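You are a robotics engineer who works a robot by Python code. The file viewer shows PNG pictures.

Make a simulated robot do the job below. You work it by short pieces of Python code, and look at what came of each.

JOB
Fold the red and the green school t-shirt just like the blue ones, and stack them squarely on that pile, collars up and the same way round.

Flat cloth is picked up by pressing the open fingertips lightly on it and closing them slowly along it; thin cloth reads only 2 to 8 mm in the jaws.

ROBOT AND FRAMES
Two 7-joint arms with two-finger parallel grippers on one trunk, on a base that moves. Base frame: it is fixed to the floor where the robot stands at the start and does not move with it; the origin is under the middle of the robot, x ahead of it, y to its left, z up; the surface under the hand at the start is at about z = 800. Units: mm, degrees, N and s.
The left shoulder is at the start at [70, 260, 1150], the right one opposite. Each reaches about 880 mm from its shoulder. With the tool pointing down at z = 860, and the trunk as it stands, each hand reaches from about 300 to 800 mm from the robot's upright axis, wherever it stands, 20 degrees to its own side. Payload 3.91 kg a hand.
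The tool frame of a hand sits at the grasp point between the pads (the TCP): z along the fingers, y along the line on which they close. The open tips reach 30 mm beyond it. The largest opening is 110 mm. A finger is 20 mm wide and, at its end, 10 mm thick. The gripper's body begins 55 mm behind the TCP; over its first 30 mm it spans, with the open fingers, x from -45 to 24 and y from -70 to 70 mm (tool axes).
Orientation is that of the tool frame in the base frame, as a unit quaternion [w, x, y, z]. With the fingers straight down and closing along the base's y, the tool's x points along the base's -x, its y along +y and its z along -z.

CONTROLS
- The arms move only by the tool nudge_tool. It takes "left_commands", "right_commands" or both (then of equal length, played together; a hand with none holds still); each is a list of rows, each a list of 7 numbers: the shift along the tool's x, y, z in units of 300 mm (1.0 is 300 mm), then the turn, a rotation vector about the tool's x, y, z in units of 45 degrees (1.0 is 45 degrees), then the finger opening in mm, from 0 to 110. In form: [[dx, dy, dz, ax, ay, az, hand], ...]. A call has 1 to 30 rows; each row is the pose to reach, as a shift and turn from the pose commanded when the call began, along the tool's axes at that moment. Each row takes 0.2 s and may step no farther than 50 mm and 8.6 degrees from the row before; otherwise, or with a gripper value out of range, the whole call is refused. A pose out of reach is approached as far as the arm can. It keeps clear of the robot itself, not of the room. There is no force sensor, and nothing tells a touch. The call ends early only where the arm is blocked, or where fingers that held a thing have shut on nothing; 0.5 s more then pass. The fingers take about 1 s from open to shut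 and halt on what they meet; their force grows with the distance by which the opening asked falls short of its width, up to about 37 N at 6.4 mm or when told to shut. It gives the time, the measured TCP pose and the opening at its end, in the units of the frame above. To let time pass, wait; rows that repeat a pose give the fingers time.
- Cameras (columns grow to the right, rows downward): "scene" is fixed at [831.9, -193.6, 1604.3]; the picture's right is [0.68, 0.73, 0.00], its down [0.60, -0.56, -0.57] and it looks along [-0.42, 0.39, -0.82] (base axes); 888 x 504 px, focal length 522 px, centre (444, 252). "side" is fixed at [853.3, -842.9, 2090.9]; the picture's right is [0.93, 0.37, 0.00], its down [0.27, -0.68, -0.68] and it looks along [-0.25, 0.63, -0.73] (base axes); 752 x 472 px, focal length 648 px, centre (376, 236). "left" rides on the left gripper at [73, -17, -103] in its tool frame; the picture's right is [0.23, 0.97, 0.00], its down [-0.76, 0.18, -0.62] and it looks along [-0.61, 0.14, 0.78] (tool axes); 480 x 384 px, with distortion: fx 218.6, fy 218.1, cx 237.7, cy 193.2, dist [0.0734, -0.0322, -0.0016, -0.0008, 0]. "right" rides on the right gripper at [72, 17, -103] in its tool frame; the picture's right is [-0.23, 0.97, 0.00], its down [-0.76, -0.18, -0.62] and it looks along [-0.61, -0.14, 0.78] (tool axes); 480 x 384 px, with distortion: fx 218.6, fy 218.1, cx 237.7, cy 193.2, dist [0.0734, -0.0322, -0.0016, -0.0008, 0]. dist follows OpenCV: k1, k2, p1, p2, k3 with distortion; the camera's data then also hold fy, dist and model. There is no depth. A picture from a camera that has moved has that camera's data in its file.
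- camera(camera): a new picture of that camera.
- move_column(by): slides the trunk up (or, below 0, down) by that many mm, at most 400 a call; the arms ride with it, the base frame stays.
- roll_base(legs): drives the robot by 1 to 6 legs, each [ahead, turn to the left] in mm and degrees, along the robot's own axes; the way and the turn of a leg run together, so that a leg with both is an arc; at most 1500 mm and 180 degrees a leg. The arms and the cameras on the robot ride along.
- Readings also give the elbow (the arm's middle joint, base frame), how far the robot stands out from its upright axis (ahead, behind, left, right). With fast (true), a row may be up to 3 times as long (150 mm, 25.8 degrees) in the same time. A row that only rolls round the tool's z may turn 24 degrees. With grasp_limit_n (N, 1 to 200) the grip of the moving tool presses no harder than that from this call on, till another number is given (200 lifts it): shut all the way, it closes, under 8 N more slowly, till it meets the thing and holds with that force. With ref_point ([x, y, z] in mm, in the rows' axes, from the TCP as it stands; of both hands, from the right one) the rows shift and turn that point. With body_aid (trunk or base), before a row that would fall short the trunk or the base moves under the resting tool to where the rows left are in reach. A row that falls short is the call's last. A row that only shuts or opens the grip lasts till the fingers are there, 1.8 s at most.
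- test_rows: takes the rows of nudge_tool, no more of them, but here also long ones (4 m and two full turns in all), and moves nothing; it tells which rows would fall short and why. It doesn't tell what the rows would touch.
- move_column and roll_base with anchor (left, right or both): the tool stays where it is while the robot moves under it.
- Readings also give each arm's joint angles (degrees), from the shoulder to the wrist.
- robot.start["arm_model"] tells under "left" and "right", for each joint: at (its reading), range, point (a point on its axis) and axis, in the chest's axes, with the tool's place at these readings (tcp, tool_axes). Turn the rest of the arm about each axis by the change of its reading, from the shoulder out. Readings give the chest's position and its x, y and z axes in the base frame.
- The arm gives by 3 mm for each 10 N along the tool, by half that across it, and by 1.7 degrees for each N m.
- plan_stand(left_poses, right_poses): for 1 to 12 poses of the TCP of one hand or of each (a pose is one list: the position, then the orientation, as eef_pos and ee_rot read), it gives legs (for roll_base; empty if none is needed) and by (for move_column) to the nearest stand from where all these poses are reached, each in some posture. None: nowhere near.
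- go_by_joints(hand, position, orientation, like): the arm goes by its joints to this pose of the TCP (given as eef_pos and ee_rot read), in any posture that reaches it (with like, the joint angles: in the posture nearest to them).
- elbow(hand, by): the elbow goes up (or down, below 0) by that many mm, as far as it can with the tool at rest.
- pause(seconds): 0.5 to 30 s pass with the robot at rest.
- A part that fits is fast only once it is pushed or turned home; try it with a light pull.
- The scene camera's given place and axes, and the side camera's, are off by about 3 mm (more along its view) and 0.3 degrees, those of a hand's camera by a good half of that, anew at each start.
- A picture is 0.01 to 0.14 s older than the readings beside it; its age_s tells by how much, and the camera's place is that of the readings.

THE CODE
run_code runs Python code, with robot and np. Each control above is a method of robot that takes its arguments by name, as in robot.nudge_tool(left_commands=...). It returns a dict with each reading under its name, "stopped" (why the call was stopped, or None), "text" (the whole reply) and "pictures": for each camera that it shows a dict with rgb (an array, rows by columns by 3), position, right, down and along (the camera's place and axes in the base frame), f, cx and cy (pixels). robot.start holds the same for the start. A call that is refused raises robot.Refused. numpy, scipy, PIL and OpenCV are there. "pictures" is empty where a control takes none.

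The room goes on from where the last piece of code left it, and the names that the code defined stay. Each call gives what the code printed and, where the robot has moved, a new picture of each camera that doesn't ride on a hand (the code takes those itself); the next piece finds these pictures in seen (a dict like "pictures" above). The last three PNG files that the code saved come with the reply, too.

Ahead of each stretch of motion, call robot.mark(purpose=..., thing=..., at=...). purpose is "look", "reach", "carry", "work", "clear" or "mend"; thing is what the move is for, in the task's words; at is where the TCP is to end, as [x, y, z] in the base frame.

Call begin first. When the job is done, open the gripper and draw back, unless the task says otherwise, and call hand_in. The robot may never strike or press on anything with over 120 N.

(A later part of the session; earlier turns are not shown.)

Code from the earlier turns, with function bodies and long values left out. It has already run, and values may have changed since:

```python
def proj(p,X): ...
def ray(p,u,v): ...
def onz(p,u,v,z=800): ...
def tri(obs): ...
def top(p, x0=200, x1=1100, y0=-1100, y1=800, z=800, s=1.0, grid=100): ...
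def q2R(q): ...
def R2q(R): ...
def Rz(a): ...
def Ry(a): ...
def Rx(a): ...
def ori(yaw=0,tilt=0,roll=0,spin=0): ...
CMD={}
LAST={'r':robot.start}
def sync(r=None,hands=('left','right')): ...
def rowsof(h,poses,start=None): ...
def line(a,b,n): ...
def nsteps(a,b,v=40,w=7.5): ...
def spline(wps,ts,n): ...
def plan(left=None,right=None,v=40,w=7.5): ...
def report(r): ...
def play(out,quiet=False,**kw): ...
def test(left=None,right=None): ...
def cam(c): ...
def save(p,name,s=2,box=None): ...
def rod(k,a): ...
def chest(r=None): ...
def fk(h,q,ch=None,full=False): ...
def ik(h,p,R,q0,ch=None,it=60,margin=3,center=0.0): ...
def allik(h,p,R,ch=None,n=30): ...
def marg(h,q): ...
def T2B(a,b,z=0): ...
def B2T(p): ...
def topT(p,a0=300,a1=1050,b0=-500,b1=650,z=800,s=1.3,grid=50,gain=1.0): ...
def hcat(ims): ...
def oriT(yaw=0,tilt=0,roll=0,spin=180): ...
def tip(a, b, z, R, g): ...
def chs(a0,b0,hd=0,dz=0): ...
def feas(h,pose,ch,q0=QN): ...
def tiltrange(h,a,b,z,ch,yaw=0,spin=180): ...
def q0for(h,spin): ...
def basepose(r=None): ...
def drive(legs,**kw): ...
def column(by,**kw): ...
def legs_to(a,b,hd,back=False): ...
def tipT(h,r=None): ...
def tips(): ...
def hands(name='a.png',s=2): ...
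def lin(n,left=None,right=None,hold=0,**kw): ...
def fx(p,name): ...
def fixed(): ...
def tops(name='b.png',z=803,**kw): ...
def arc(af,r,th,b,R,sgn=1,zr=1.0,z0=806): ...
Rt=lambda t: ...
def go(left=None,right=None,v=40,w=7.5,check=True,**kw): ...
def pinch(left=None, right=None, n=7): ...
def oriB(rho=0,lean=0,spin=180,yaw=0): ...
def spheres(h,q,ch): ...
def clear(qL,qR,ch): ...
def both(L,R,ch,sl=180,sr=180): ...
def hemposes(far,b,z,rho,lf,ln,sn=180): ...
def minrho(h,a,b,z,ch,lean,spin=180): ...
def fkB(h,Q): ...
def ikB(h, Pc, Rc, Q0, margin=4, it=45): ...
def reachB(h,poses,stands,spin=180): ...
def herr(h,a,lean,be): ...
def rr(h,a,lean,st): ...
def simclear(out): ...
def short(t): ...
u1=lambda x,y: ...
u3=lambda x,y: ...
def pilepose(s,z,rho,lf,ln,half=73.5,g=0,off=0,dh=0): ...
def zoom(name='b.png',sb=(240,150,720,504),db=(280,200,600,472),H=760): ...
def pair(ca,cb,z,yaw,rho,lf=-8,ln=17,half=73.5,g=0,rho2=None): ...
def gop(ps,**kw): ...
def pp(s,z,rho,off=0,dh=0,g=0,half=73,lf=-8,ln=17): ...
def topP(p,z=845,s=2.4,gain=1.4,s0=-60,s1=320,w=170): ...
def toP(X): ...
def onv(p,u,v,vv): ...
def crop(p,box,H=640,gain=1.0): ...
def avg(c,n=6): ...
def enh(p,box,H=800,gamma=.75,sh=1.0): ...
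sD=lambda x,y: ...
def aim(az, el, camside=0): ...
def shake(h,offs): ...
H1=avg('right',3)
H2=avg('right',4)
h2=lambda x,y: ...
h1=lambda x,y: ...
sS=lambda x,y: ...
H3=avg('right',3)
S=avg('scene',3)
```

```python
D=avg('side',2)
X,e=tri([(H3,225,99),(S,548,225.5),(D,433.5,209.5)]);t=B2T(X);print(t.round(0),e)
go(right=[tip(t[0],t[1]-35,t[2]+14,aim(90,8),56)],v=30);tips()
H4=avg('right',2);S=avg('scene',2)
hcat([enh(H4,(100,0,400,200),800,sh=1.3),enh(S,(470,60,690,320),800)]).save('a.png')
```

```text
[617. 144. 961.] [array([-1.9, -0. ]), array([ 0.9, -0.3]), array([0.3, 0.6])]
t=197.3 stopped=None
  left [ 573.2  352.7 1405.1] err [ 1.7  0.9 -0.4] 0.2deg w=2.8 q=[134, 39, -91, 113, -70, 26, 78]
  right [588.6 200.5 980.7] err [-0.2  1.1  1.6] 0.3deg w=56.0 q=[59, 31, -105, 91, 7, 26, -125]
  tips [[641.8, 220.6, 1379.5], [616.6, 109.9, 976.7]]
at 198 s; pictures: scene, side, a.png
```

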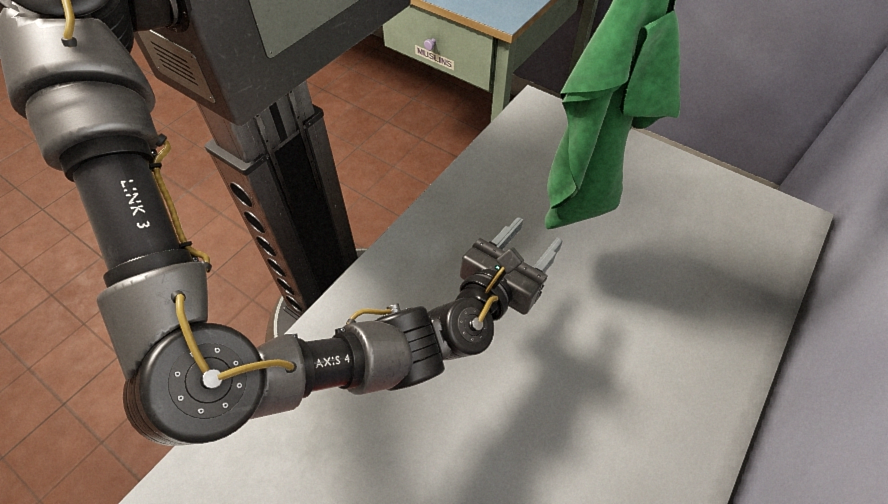

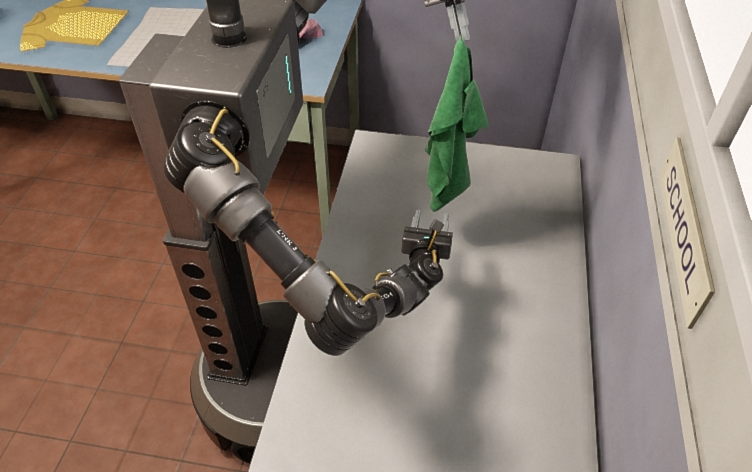

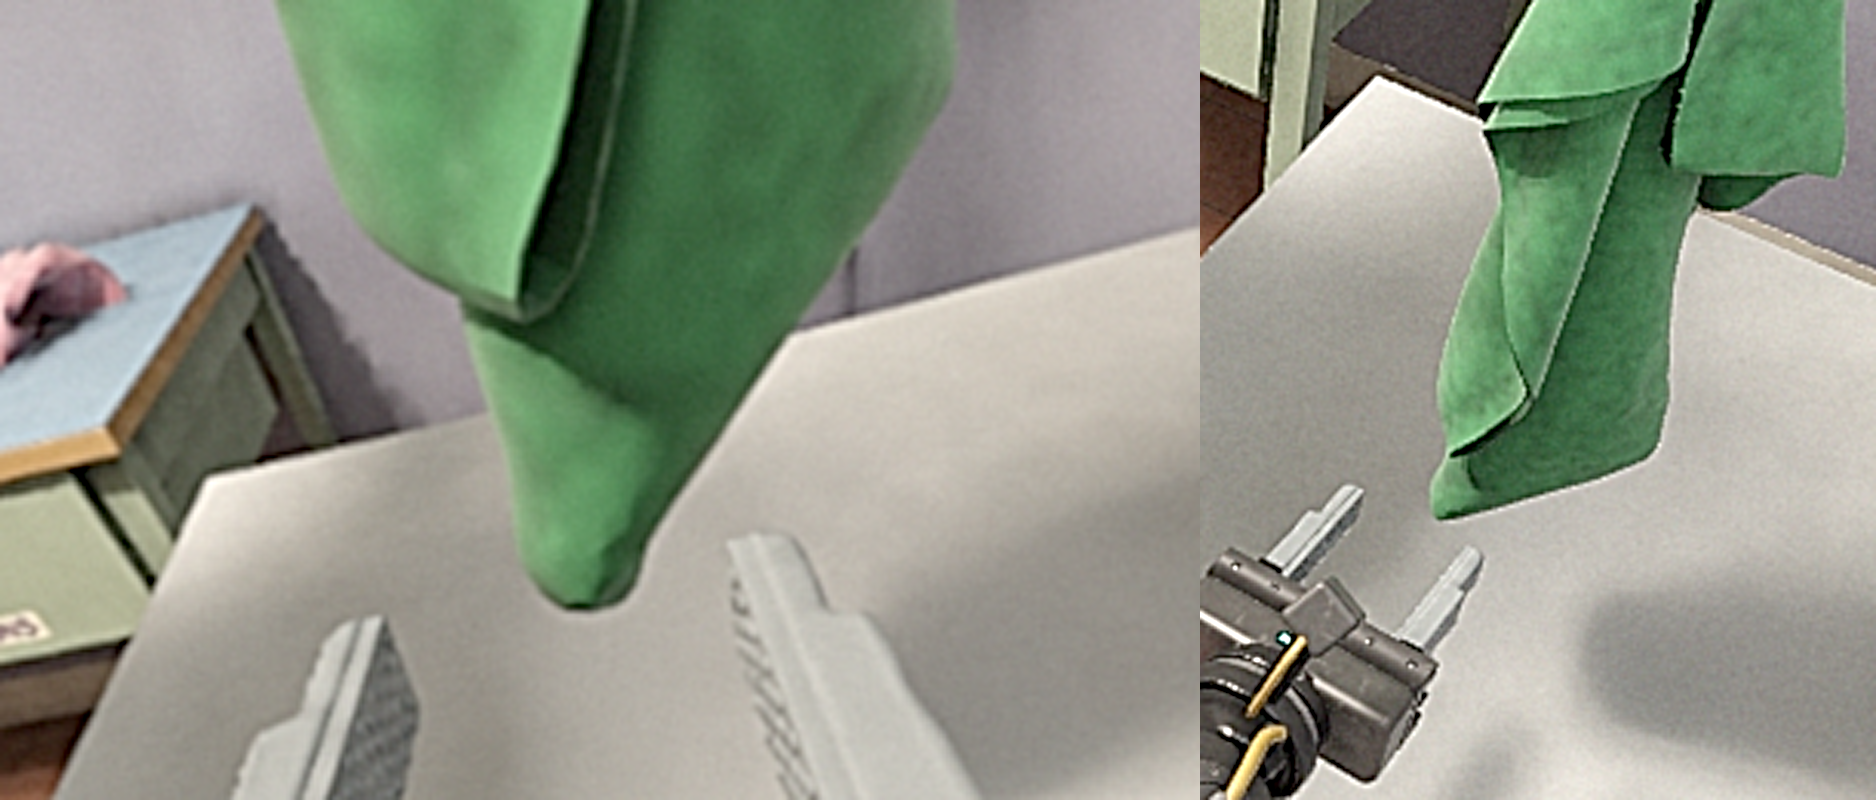

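```python
X,e=tri([(H4,100+590/4,575/4),(H3,225,99),(S,548,225.5)]);t=B2T(X);print(t.round(0),e)
go(right=[tip(t[0]+1,t[1]+30,t[2]+5,aim(90,8),50)],v=18)
lin(3,right=(CMD['right'][0],CMD['right'][1],0),hold=1);tips()
H5=avg('right',2);S=avg('scene',2)
hcat([enh(H5,(100,0,400,200),800,sh=1.3),enh(S,(470,60,690,320),800)]).save('a.png')
```

```text
[619. 140. 964.] [array([-3.3,  2.8]), array([-0.2, -2. ]), array([1.6, 0.9])]
t=199.3 stopped=None
  left [ 573.   353.  1405.2] err [ 1.5  1.2 -0.3] 0.2deg w=2.8 q=[134, 39, -91, 113, -70, 26, 78]
  right [580.2 261.  975.2] err [-0.2  0.9  2.1] 0.3deg w=50.0 q=[58, 23, -104, 86, 6, 22, -124]
t=206.4 stopped=None
  left [ 573.1  353.1 1405.1] err [ 1.6  1.3 -0.4] 0.2deg w=2.8 q=[134, 39, -91, 113, -70, 26, 78]
  right [580.7 261.2 974.7] err [0.3 1.1 1.6] 0.3deg w=4.2 q=[58, 23, -104, 86, 6, 22, -124]
  tips [[641.8, 221.0, 1379.5], [620.8, 171.0, 970.4]]
at 206 s; pictures: scene, side, a.png
```

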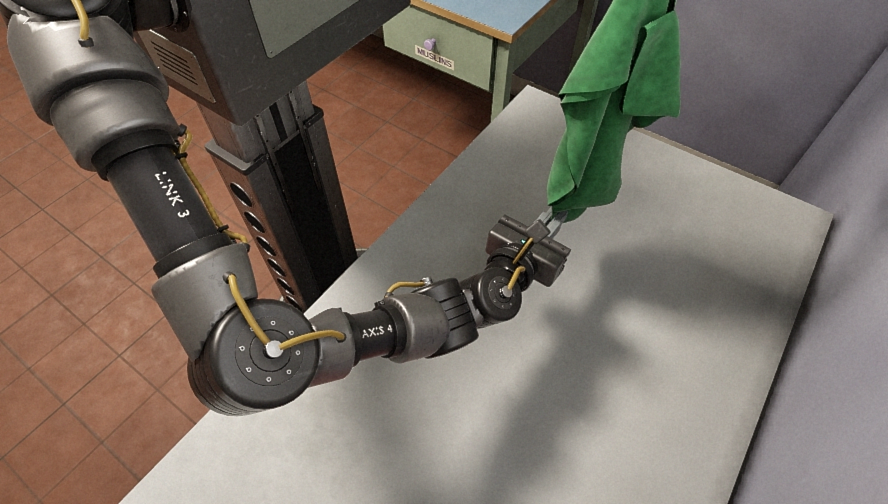

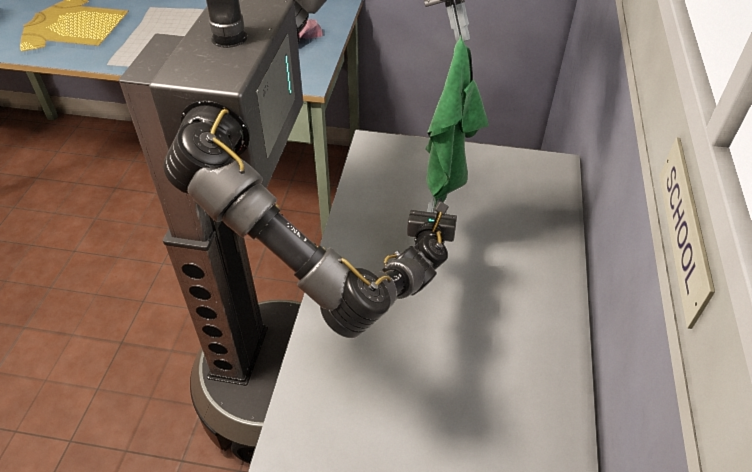

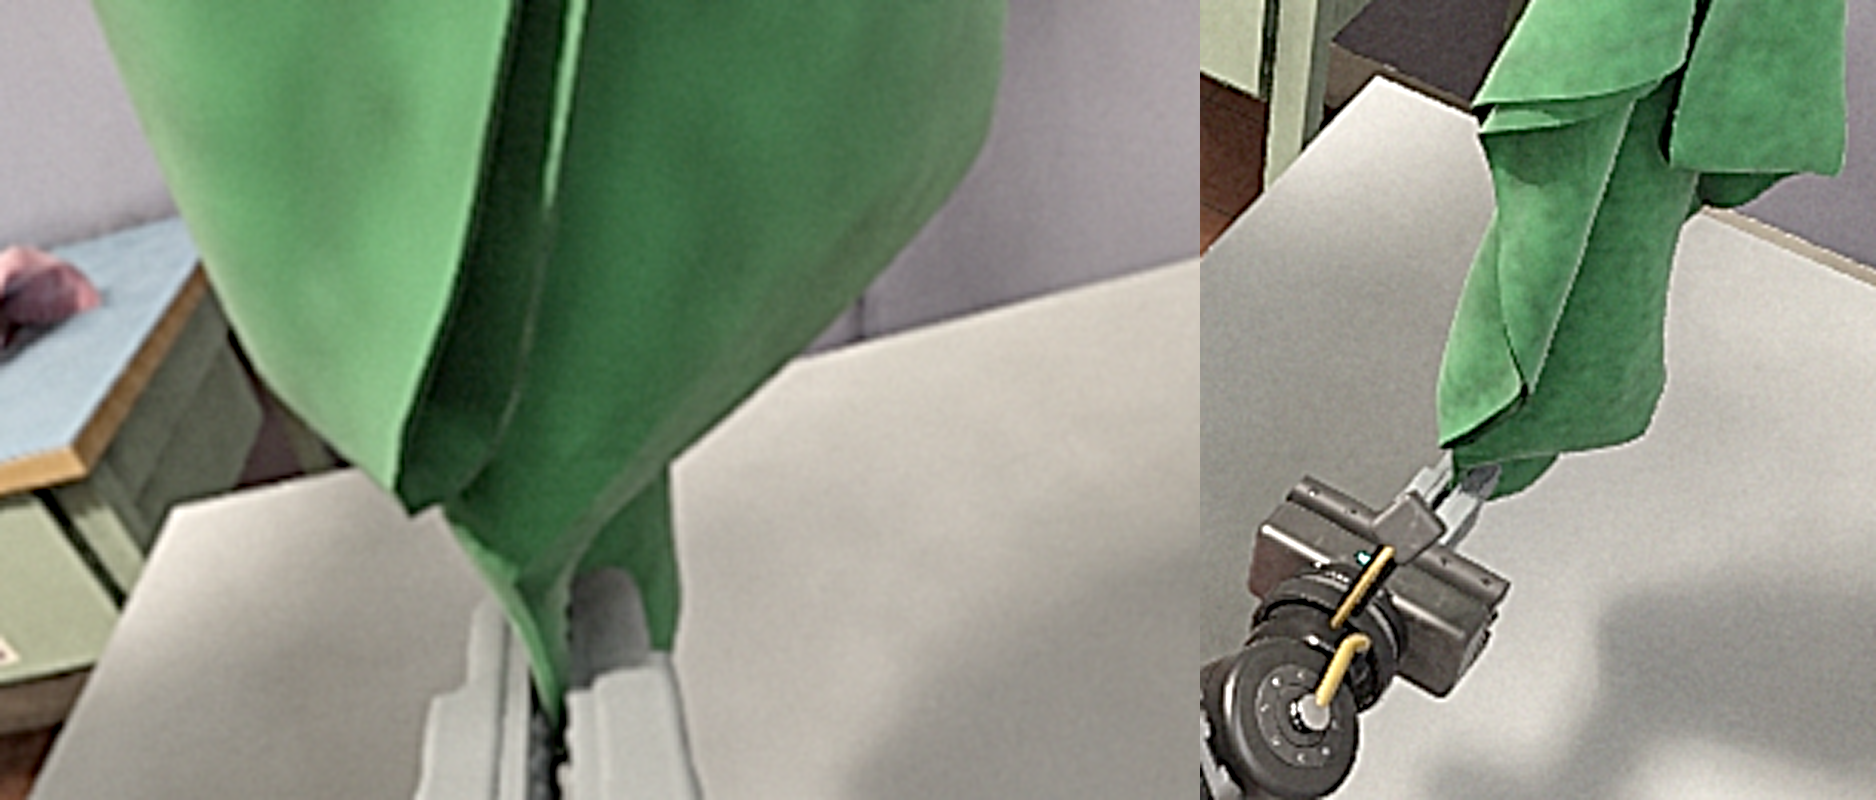

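```python
robot.mark(purpose='work',thing='green t-shirt: spread it',at=T2B(640,-60,1300).tolist())
Lw=[tip(640,270,1330,oriB(-25,15,262),0),tip(640,315,1270,oriB(-25,10,270),0)]
Rw=[tip(630,20,1080,aim(90,25),0),tip(640,-60,1280,aim(90,50),0)]
simclear(plan(Lw,Rw));go(Lw,Rw,v=35);tips()
S=avg('scene',2);D=avg('side',2)
hcat([enh(S,(400,0,760,380),900),enh(D,(350,30,560,300),900)]).save('a.png');hands('b.png')
```

```text
clearance arms 328 chest 158 ik err 0
t=209.9 stopped=None
  left [ 558.2  448.8 1296.4] err [ 0.7  2.3 -0.4] 0.2deg w=2.8 q=[124, 52, -98, 115, -70, 27, 75]
  right [ 641.2   50.3 1304.1] err [-1.8  1.5  1.1] 0.4deg w=3.8 q=[122, 45, -105, 110, -46, 35, -95]
  tips [[641.1, 317.2, 1269.6], [638.7, -58.1, 1281.2]]
at 211 s; pictures: scene, side, a.png, b.png
```

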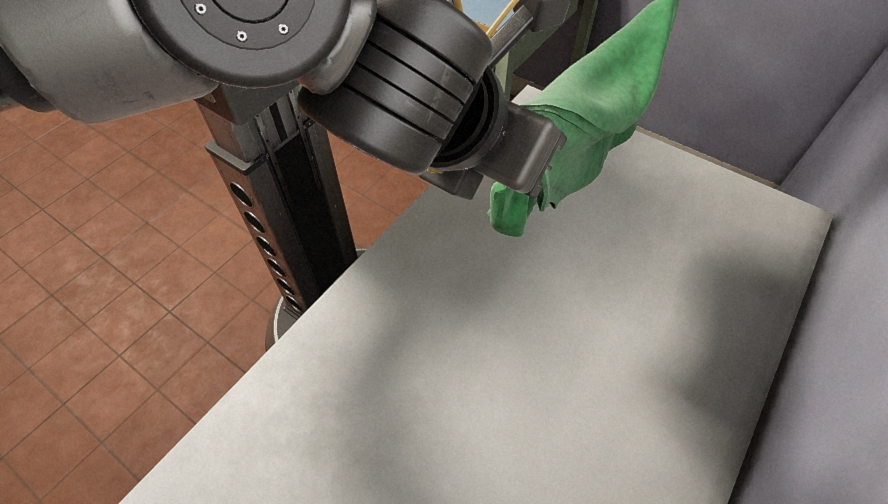

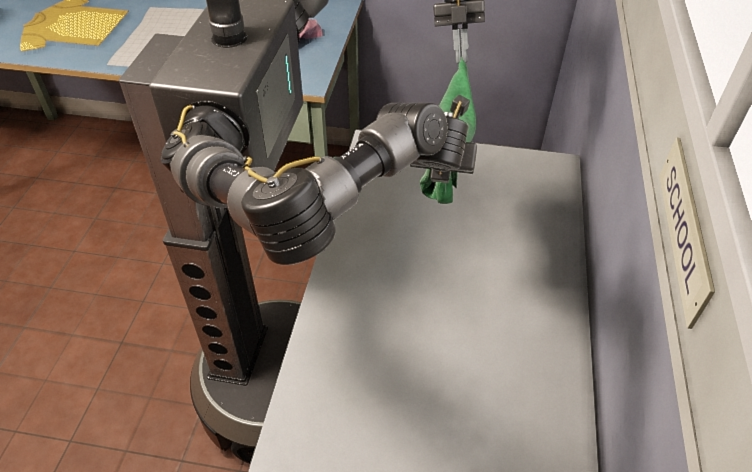

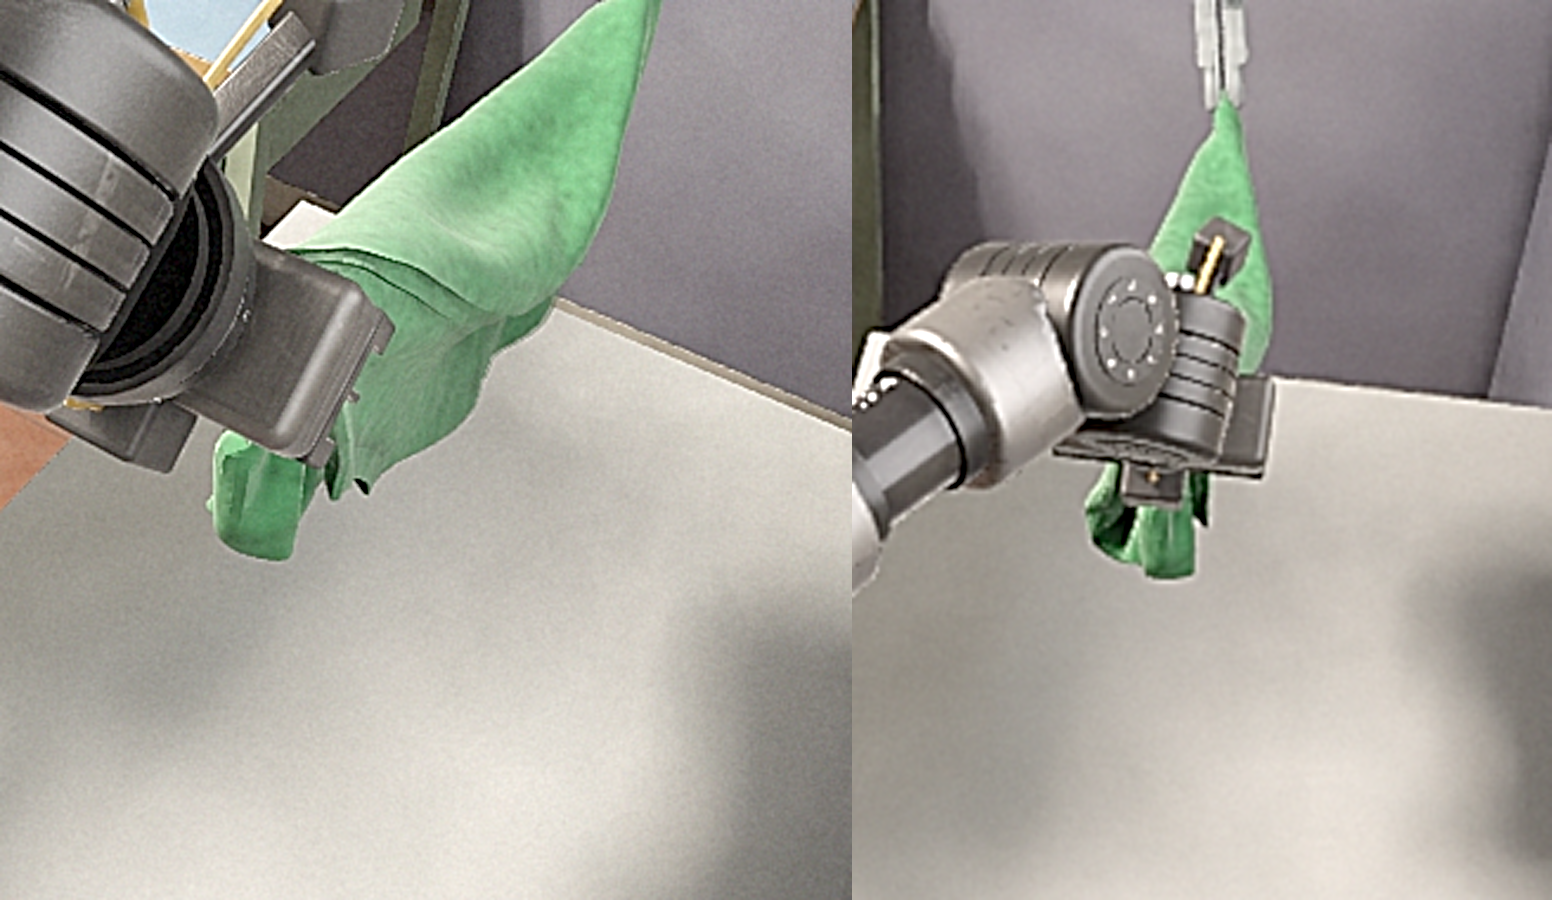

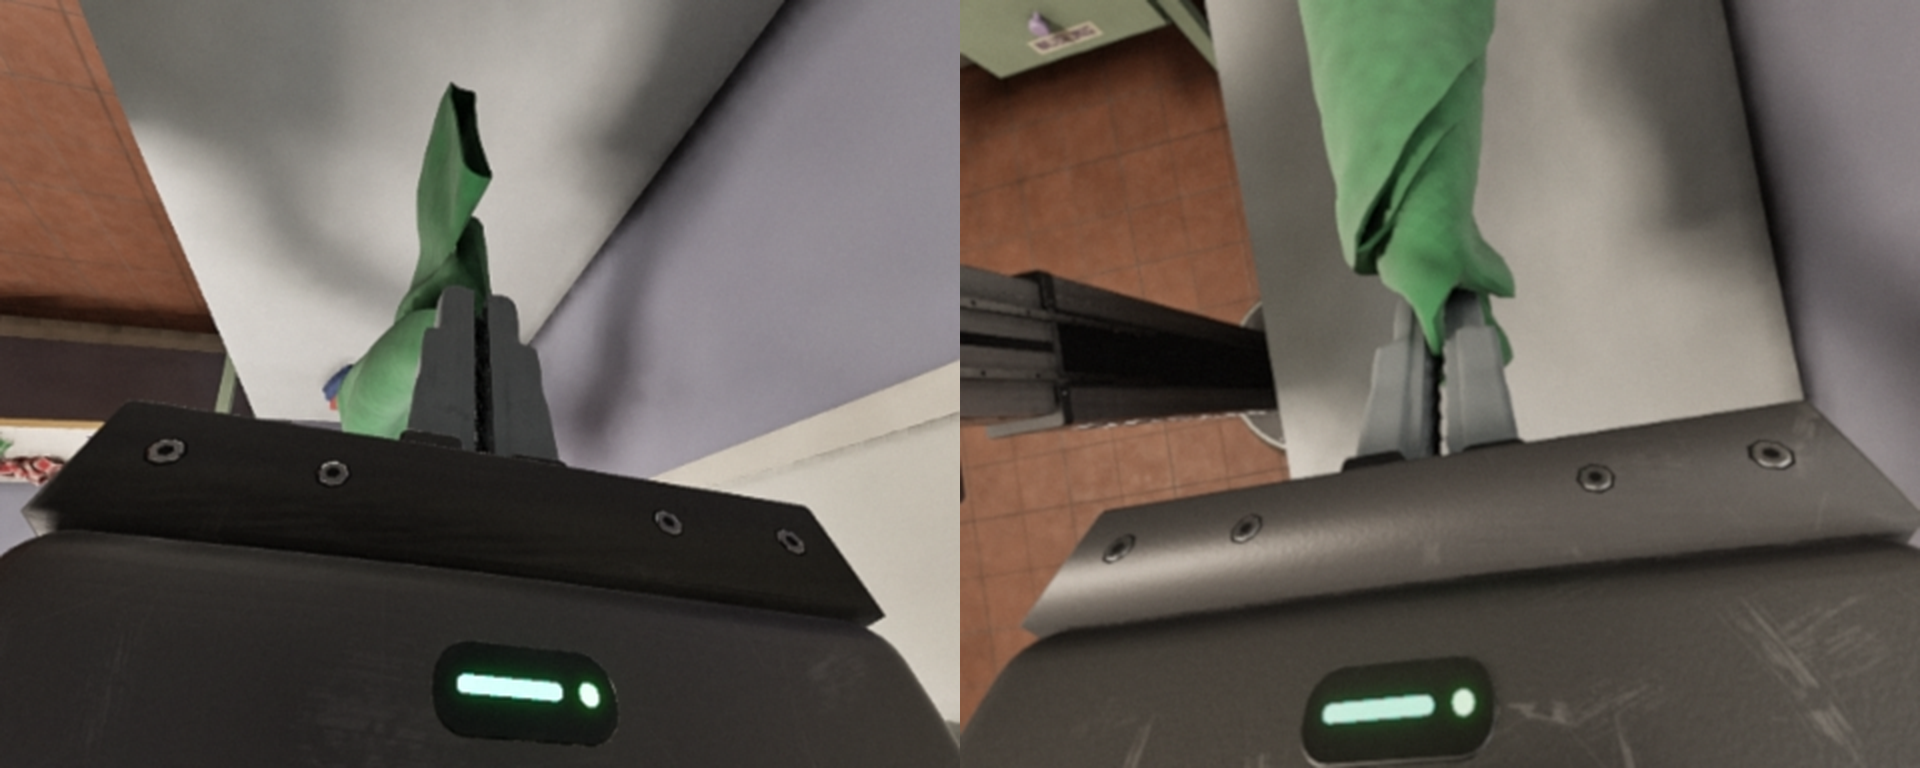

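```python
Lw=[tip(640,330,1230,oriB(-30,10,270),0)];Rw=[tip(640,40,1400,aim(90,45),0)]
go(Lw,Rw,v=35,quiet=True)
lin(2,left=tip(640,333,1232,oriB(-30,10,270),50))
Lw=[tip(640,390,1220,aim(-90,40),90),tip(640,380,1100,aim(-90,8),110)];Rw=[tip(640,70,1420,aim(90,42),0),tip(640,90,1430,aim(90,40),0)]
go(Lw,Rw,v=35);robot.pause(seconds=1.5);tips()
S=avg('scene',2);D=avg('side',2);H=avg('left',2)
hcat([enh(S,(400,0,700,380),900),enh(D,(370,30,530,300),900),enh(H,(130,0,330,230),900)]).save('a.png')
```

```text
t=214.9 stopped=None
  left [ 554.2  467.3 1257.3] err [ 0.7  0.9 -0.3] 0.3deg w=50.0 q=[120, 59, -100, 117, -64, 25, 72]
  right [ 622.   145.7 1422.2] err [-1.7  0.8  1. ] 0.4deg w=3.8 q=[127, 32, -94, 100, -45, 41, -82]
t=222.7 stopped=None
  left [ 546.4  528.7 1104.2] err [0.  0.6 0. ] 0.5deg w=109.9 q=[74, 68, -103, 88, -4, 66, -122]
  right [ 612.5  192.2 1450.5] err [-1.6  0.   1.2] 0.4deg w=3.8 q=[126, 28, -92, 96, -41, 39, -77]
  tips [[640.3, 380.5, 1100.1], [638.5, 90.3, 1431.2]]
at 225 s; pictures: scene, side
```

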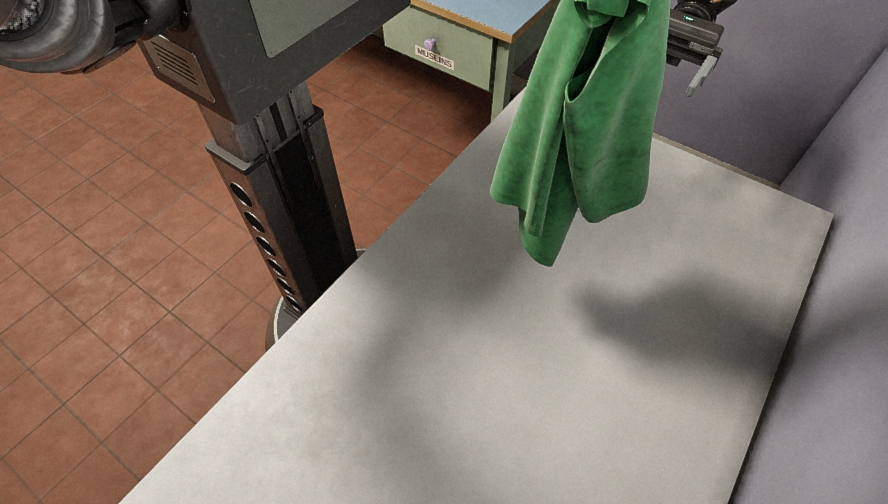

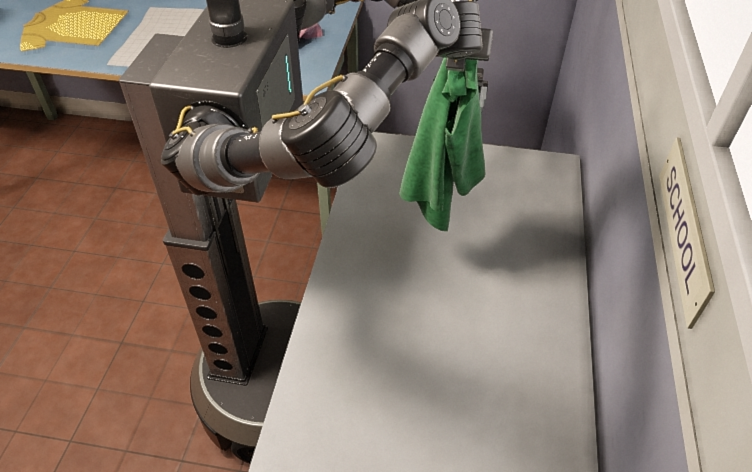

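```python
tips()
S=avg('scene',3);D=avg('side',3);H=avg('left',3);HA=(S,D,H)
hcat([enh(S,(470,0,690,290),920),enh(D,(385,40,505,245),920)]).save('a1.png')
enh(H,(100,0,380,230),920).save('a2.png')
enh(avg('right',2),(0,0,480,260),700).save('a3.png')
```

```text
  tips [[640.3, 380.5, 1100.1], [638.5, 90.3, 1431.2]]
at 225 s; pictures: a1.png, a2.png, a3.png
```

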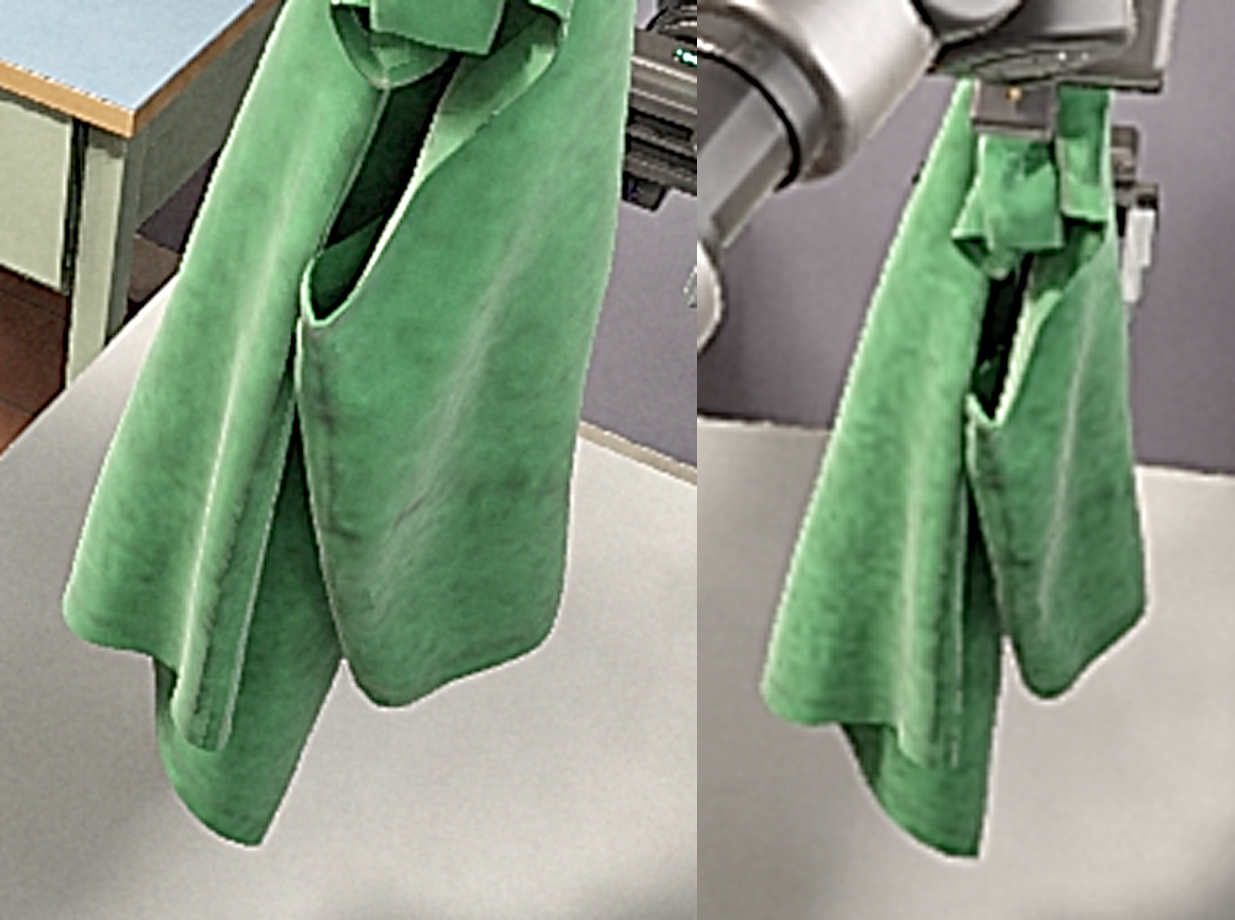

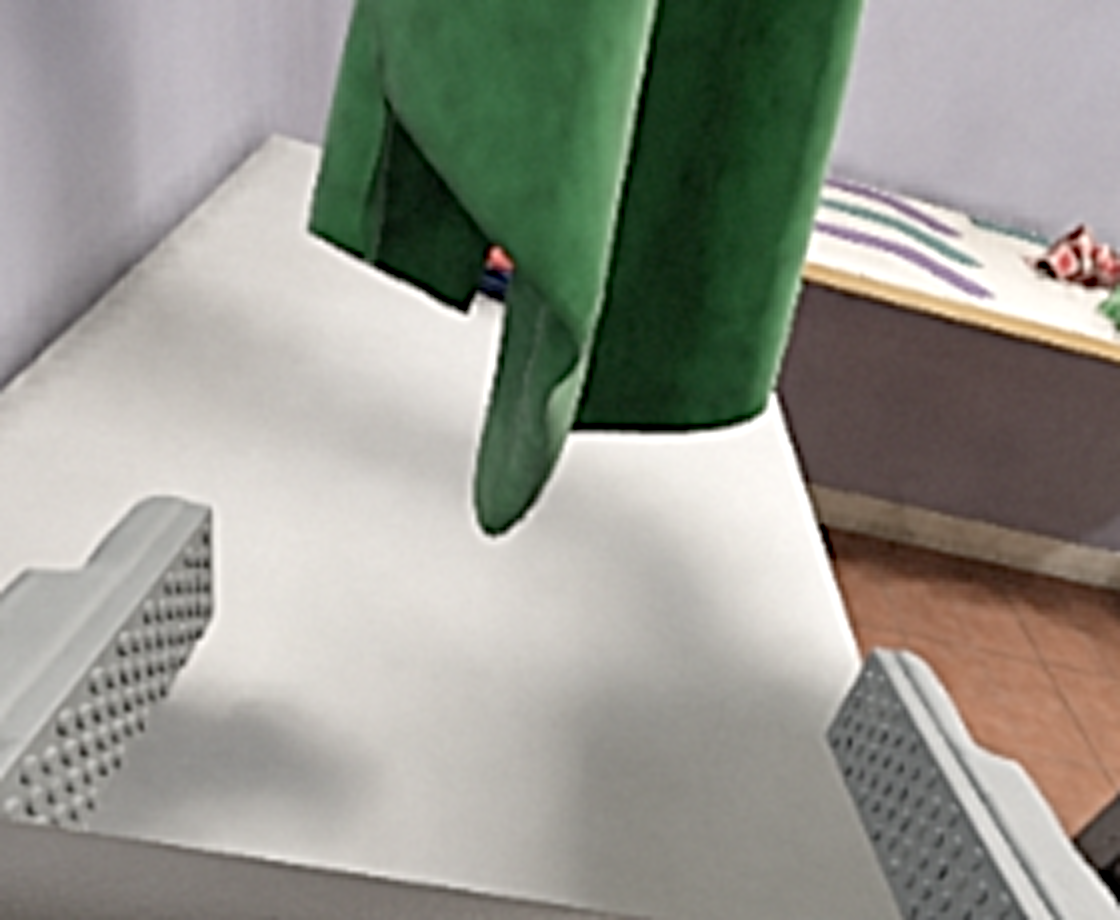

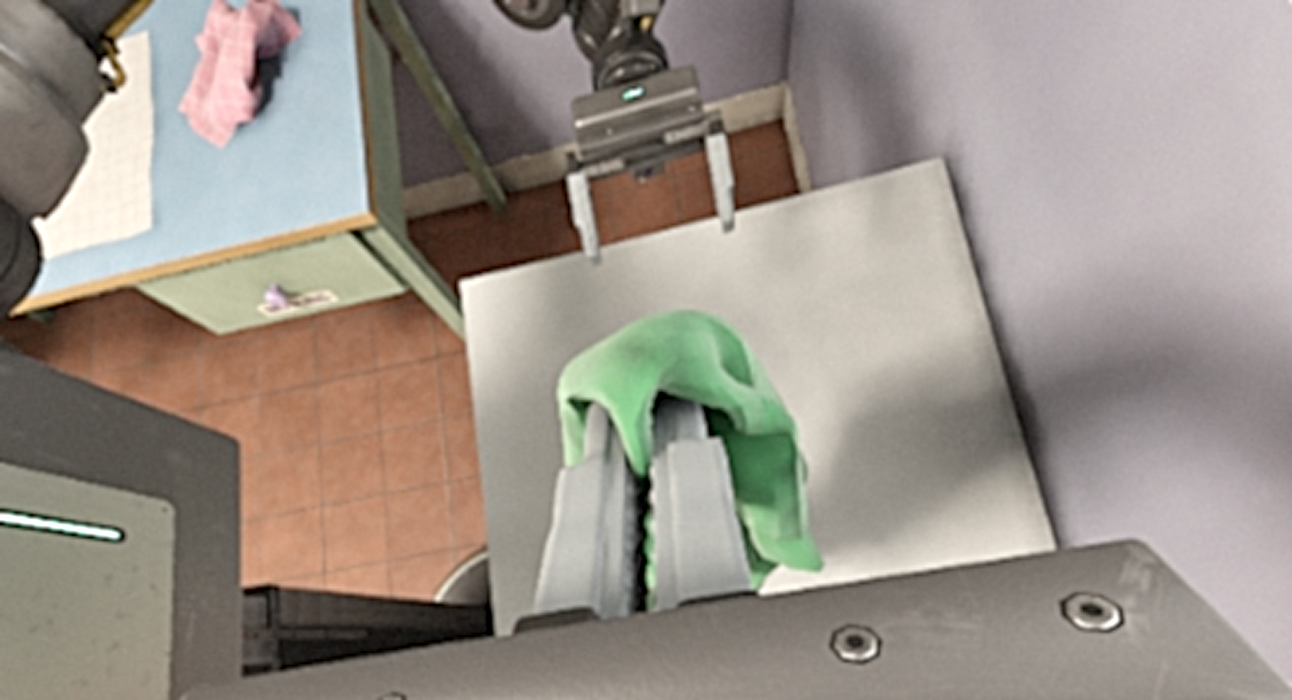

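```python
S,D,H=HA
sS=lambda x,y:(S,470+x/3.172,y/3.172);sD=lambda x,y:(D,385+(x-697)/4.488,40+y/4.488);sH=lambda x,y:(H,100+x/4-.4,y/4-.4)
for nm,o in(('hemA',[sS(222,748),sD(958,765)]),('hemA2',[sS(176,715),sD(898,738)]),('hemA3',[sS(176,668),sD(893,722)]),('pleat',[sS(68,615),sD(765,692),sH(768,408)]),('hemB',[sS(260,843),sD(978,855),sH(495,533)]),('slvBtip',[sS(385,705),sD(1050,697),sH(468,312)]),('cuffB',[sS(555,625),sD(1146,608),sH(310,232)]),('collarB',[sS(308,318),sD(975,418)]),('collarA',[sS(562,20),sD(1105,222)]),('armpitA',[sS(385,88),sD(998,277)])):
    X,e=tri(o);t=B2T(X);print(nm,t.round(0),'dist',round(np.linalg.norm(t-tipT('right'))),e)
```

```text
hemA [ 643.   37. 1069.] dist 366 [array([0. , 0.2]), array([-0.1, -0.1])]
hemA2 [ 614.   47. 1067.] dist 367 [array([-0.8, -3.7]), array([1.1, 1.9])]
hemA3 [ 607.   60. 1071.] dist 363 [array([0. , 0.4]), array([-0.1, -0.2])]
pleat [ 537.   96. 1037.] dist 408 [array([ 1.5, -4.9]), array([-0.5,  3. ]), array([-0.8, -0.5])]
hemB [652.  95. 942.] dist 489 [array([-0.2, -1.9]), array([-2.2,  0.7]), array([-3.1, -0.8])]
slvBtip [ 680.  114. 1049.] dist 385 [array([-1.2, -1.2]), array([-1.6,  0.2]), array([-3.4, -0.9])]
cuffB [ 727.  164. 1078.] dist 371 [array([-0.4,  2.1]), array([ 0.2, -1.3]), array([0.6, 0.4])]
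collarB [ 634.   43. 1277.] dist 161 [array([ 0.7, -1.9]), array([-0.1,  0.9])]
collarA [ 679.   47. 1384.] dist 76 [array([ 1.6, -1.5]), array([-0.4,  0.7])]
armpitA [ 637.   52. 1348.] dist 91 [array([ 0.6, -0.9]), array([-0.2,  0.4])]
at 225 s; pictures: none, as the robot has not moved
```

```python
print(LAST['r']['right_joint angles'],LAST['r']['chest position'])
for z,rho,ln in((1340,0,0),(1340,15,0),(1340,20,10),(1360,25,10),(1320,10,5)):
    Rw=[tip(640,80,(z+1430)/2,oriB(30+rho/3,ln/2,-115),0),tip(640,70,z,oriB(rho,ln,-170),0),tip(640,70,z,oriB(rho,ln,-235),0)]
    print(z,rho,ln,short(test(right=Rw)),[np.round(q).astype(int).tolist() for q in allik('right',Rw[-1][0],Rw[-1][1],n=8)])
```

```text
[126.0, 27.9, -91.6, 96.5, -40.6, 39.1, -77.0] [125.2, 103.8, 1337.2]
1340 0 0 ok []
1340 15 0 ok []
1340 20 10 ok []
1360 25 10 ok []
1320 10 5 ok []
at 225 s; pictures: scene, side
```

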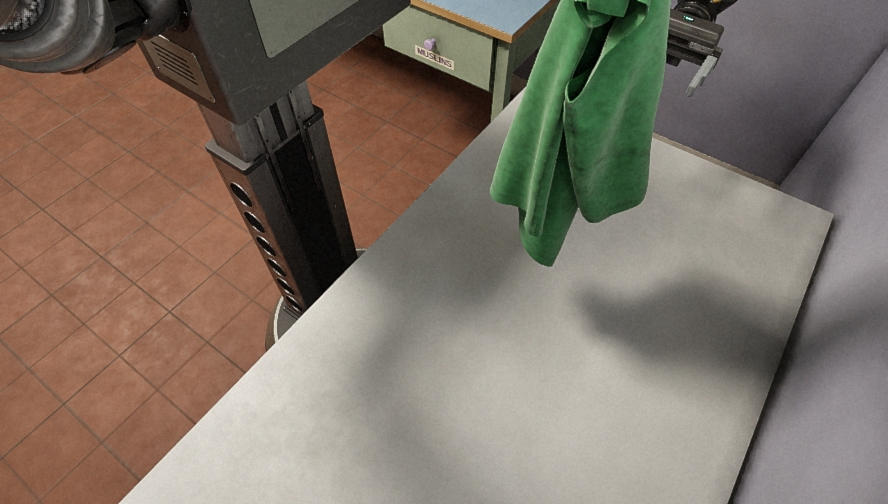

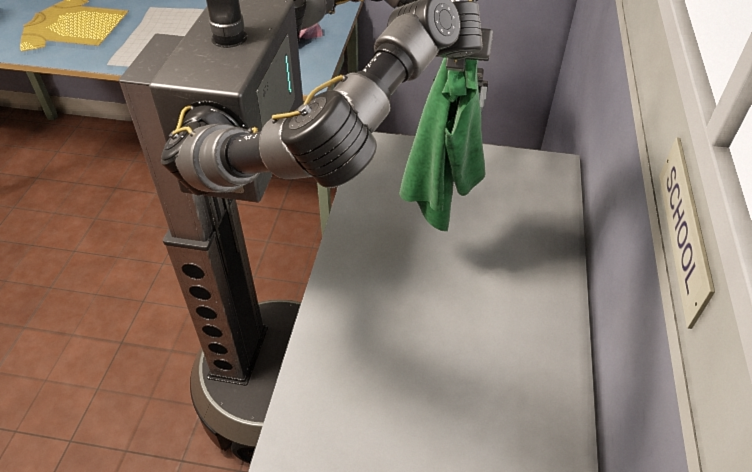

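```python
robot.mark(purpose='reach',thing='green t-shirt, hem corner under the held shoulder',at=T2B(630,160,1010).tolist())
Rw=[tip(640,80,1405,oriB(30,0,-120),0),tip(640,70,1380,oriB(10,0,-180),0),tip(640,70,1380,oriB(8,0,-245),0)]
Lw=[tip(635,370,1075,aim(-88,8),100),tip(625,340,1045,aim(-85,8),90),tip(615,300,1020,aim(-82,8),80)]
go(Lw,Rw,v=35,w=7);robot.pause(seconds=1.0);tips()
S=avg('scene',3);D=avg('side',3);H=avg('left',3);HB=(S,D,H)
hcat([enh(S,(470,0,690,310),920),enh(H,(100,0,380,230),920)]).save('a1.png')
```

```text
t=231.2 stopped=None
  left [ 533.5  444.8 1024. ] err [-0.2  1.1 -0.2] 0.5deg w=80.1 q=[62, 64, -105, 98, 9, 45, -124]
  right [ 613.1  191.3 1411.1] err [-1.3  0.3  1.4] 0.2deg w=3.8 q=[143, 0, -114, 77, -68, 58, 56]
  tips [[615.1, 301.1, 1020.0], [638.9, 70.5, 1381.4]]
at 233 s; pictures: scene, side, a1.png
```

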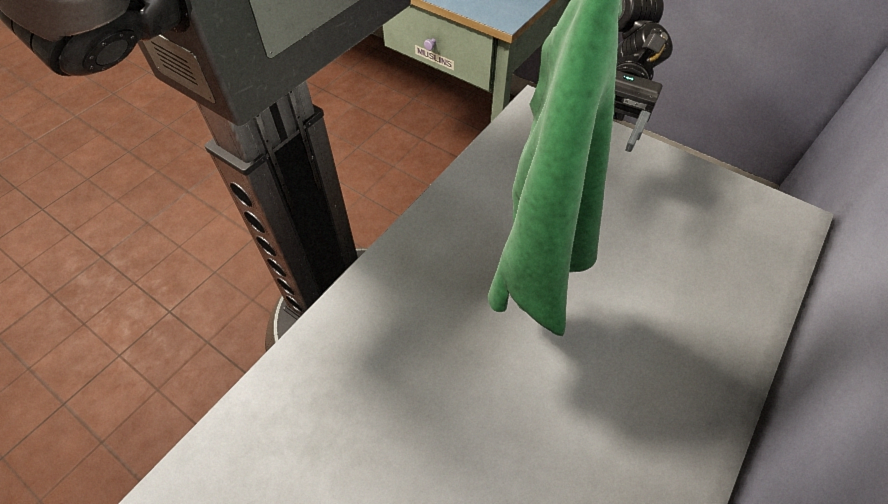

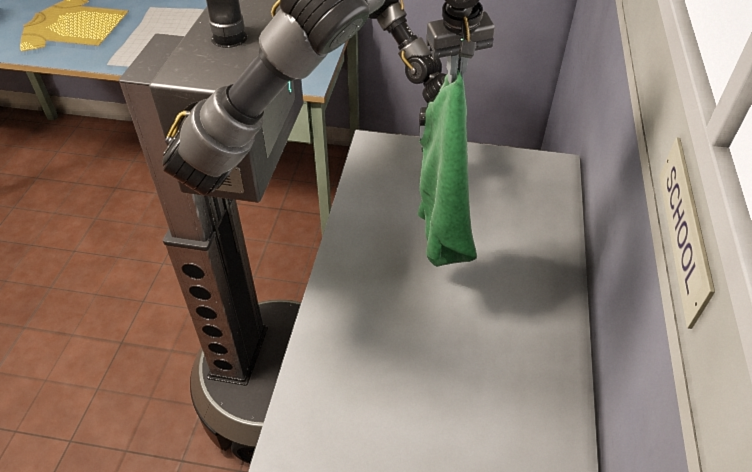

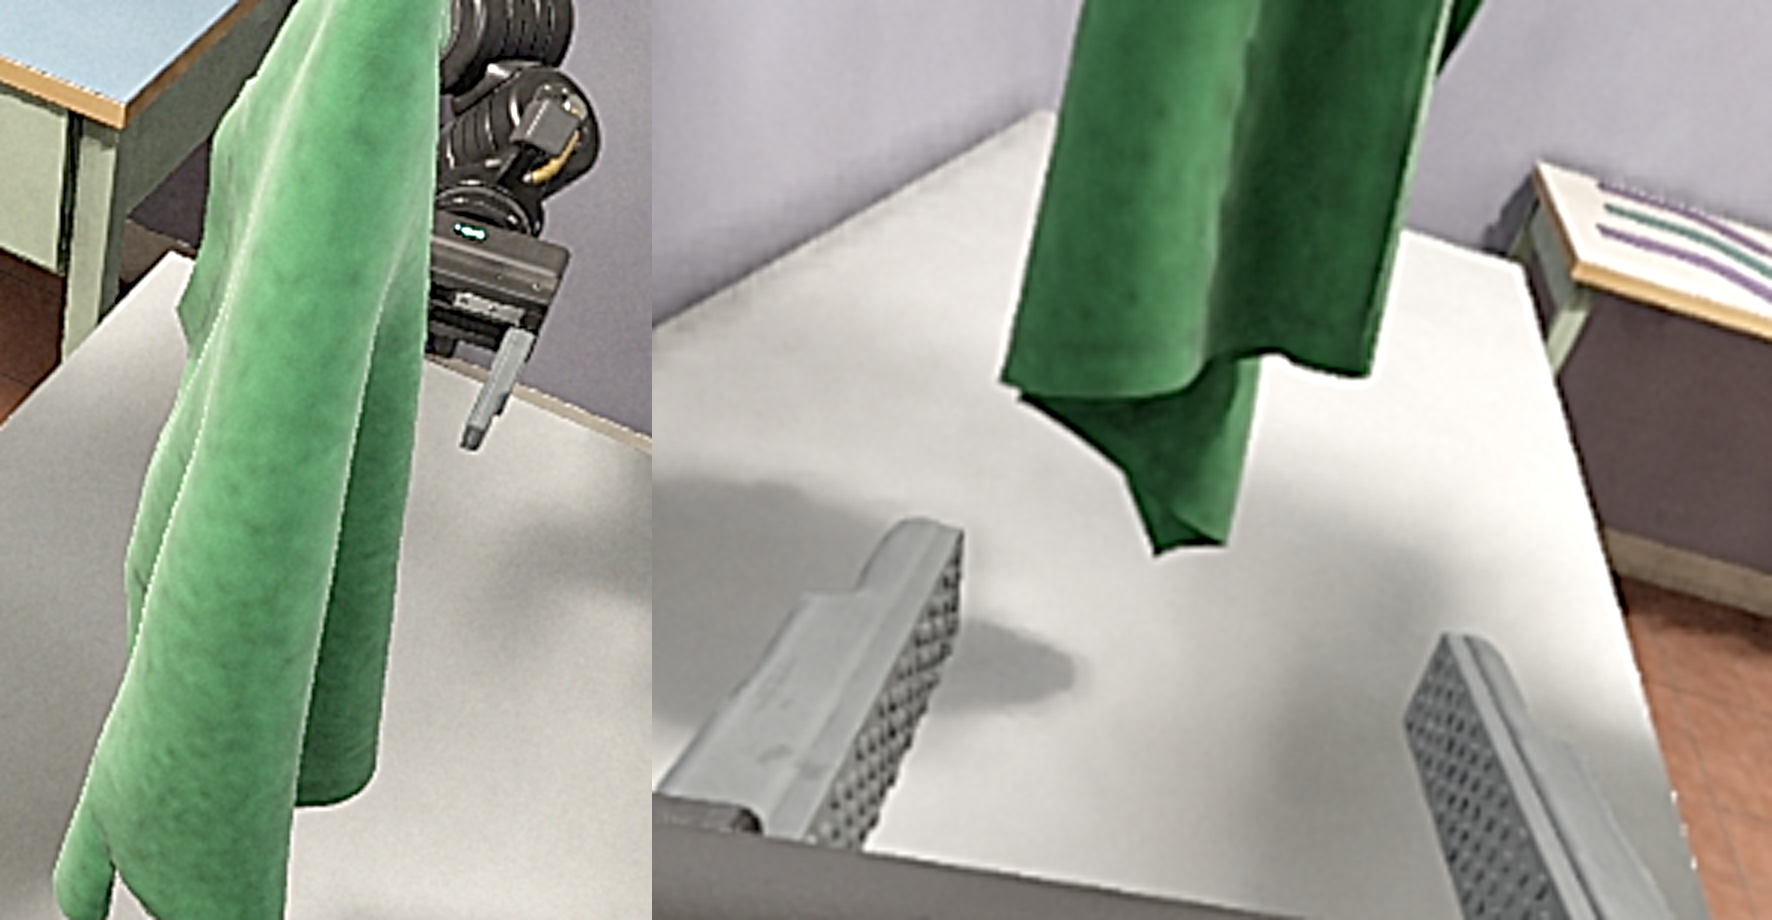

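```python
S,D,H=HB
o=B2T(H['position']);d=B2T(ray(H,100+(1370-652)/4,378/4))
for bb in(170,150,130,110,90): 
    X=o+d*(bb-o[1])/d[1];print(X.round(0),round(np.linalg.norm(X-tipT('right'))),proj(S,T2B(*X)).round(0),proj(D,T2B(*X)).round(0))
Rw=[tip(640,70,1380,oriB(8,0,-310),0)]
Lw=[tip(585,255,1005,aim(-62,8),70)]
go(Lw,Rw,v=30,w=7);robot.pause(seconds=1.0);tips()
S=avg('scene',3);D=avg('side',3);H=avg('left',3);HC=(S,D,H)
hcat([enh(S,(470,0,690,340),920),enh(H,(100,0,380,230),920)]).save('a1.png')
```

```text
[ 591.  170. 1020.] 378 [549. 182.] [426. 184.]
[ 589.  150. 1013.] 380 [541. 193.] [424. 192.]
[ 587.  130. 1006.] 383 [532. 203.] [422. 199.]
[585. 110. 999.] 388 [524. 214.] [420. 207.]
[583.  90. 992.] 394 [515. 225.] [418. 215.]
t=235.3 stopped=None
  left [ 504.6  389.6 1009.1] err [ 0.4  1.  -0.1] 0.4deg w=71.0 q=[49, 65, -105, 116, 24, 13, -130]
  right [ 612.6  191.3 1410.9] err [-1.8  0.3  1.2] 0.4deg w=3.8 q=[142, 0, -113, 76, -71, 57, 119]
  tips [[585.7, 256.0, 1004.9], [638.5, 70.6, 1381.2]]
at 237 s; pictures: scene, side, a1.png
```

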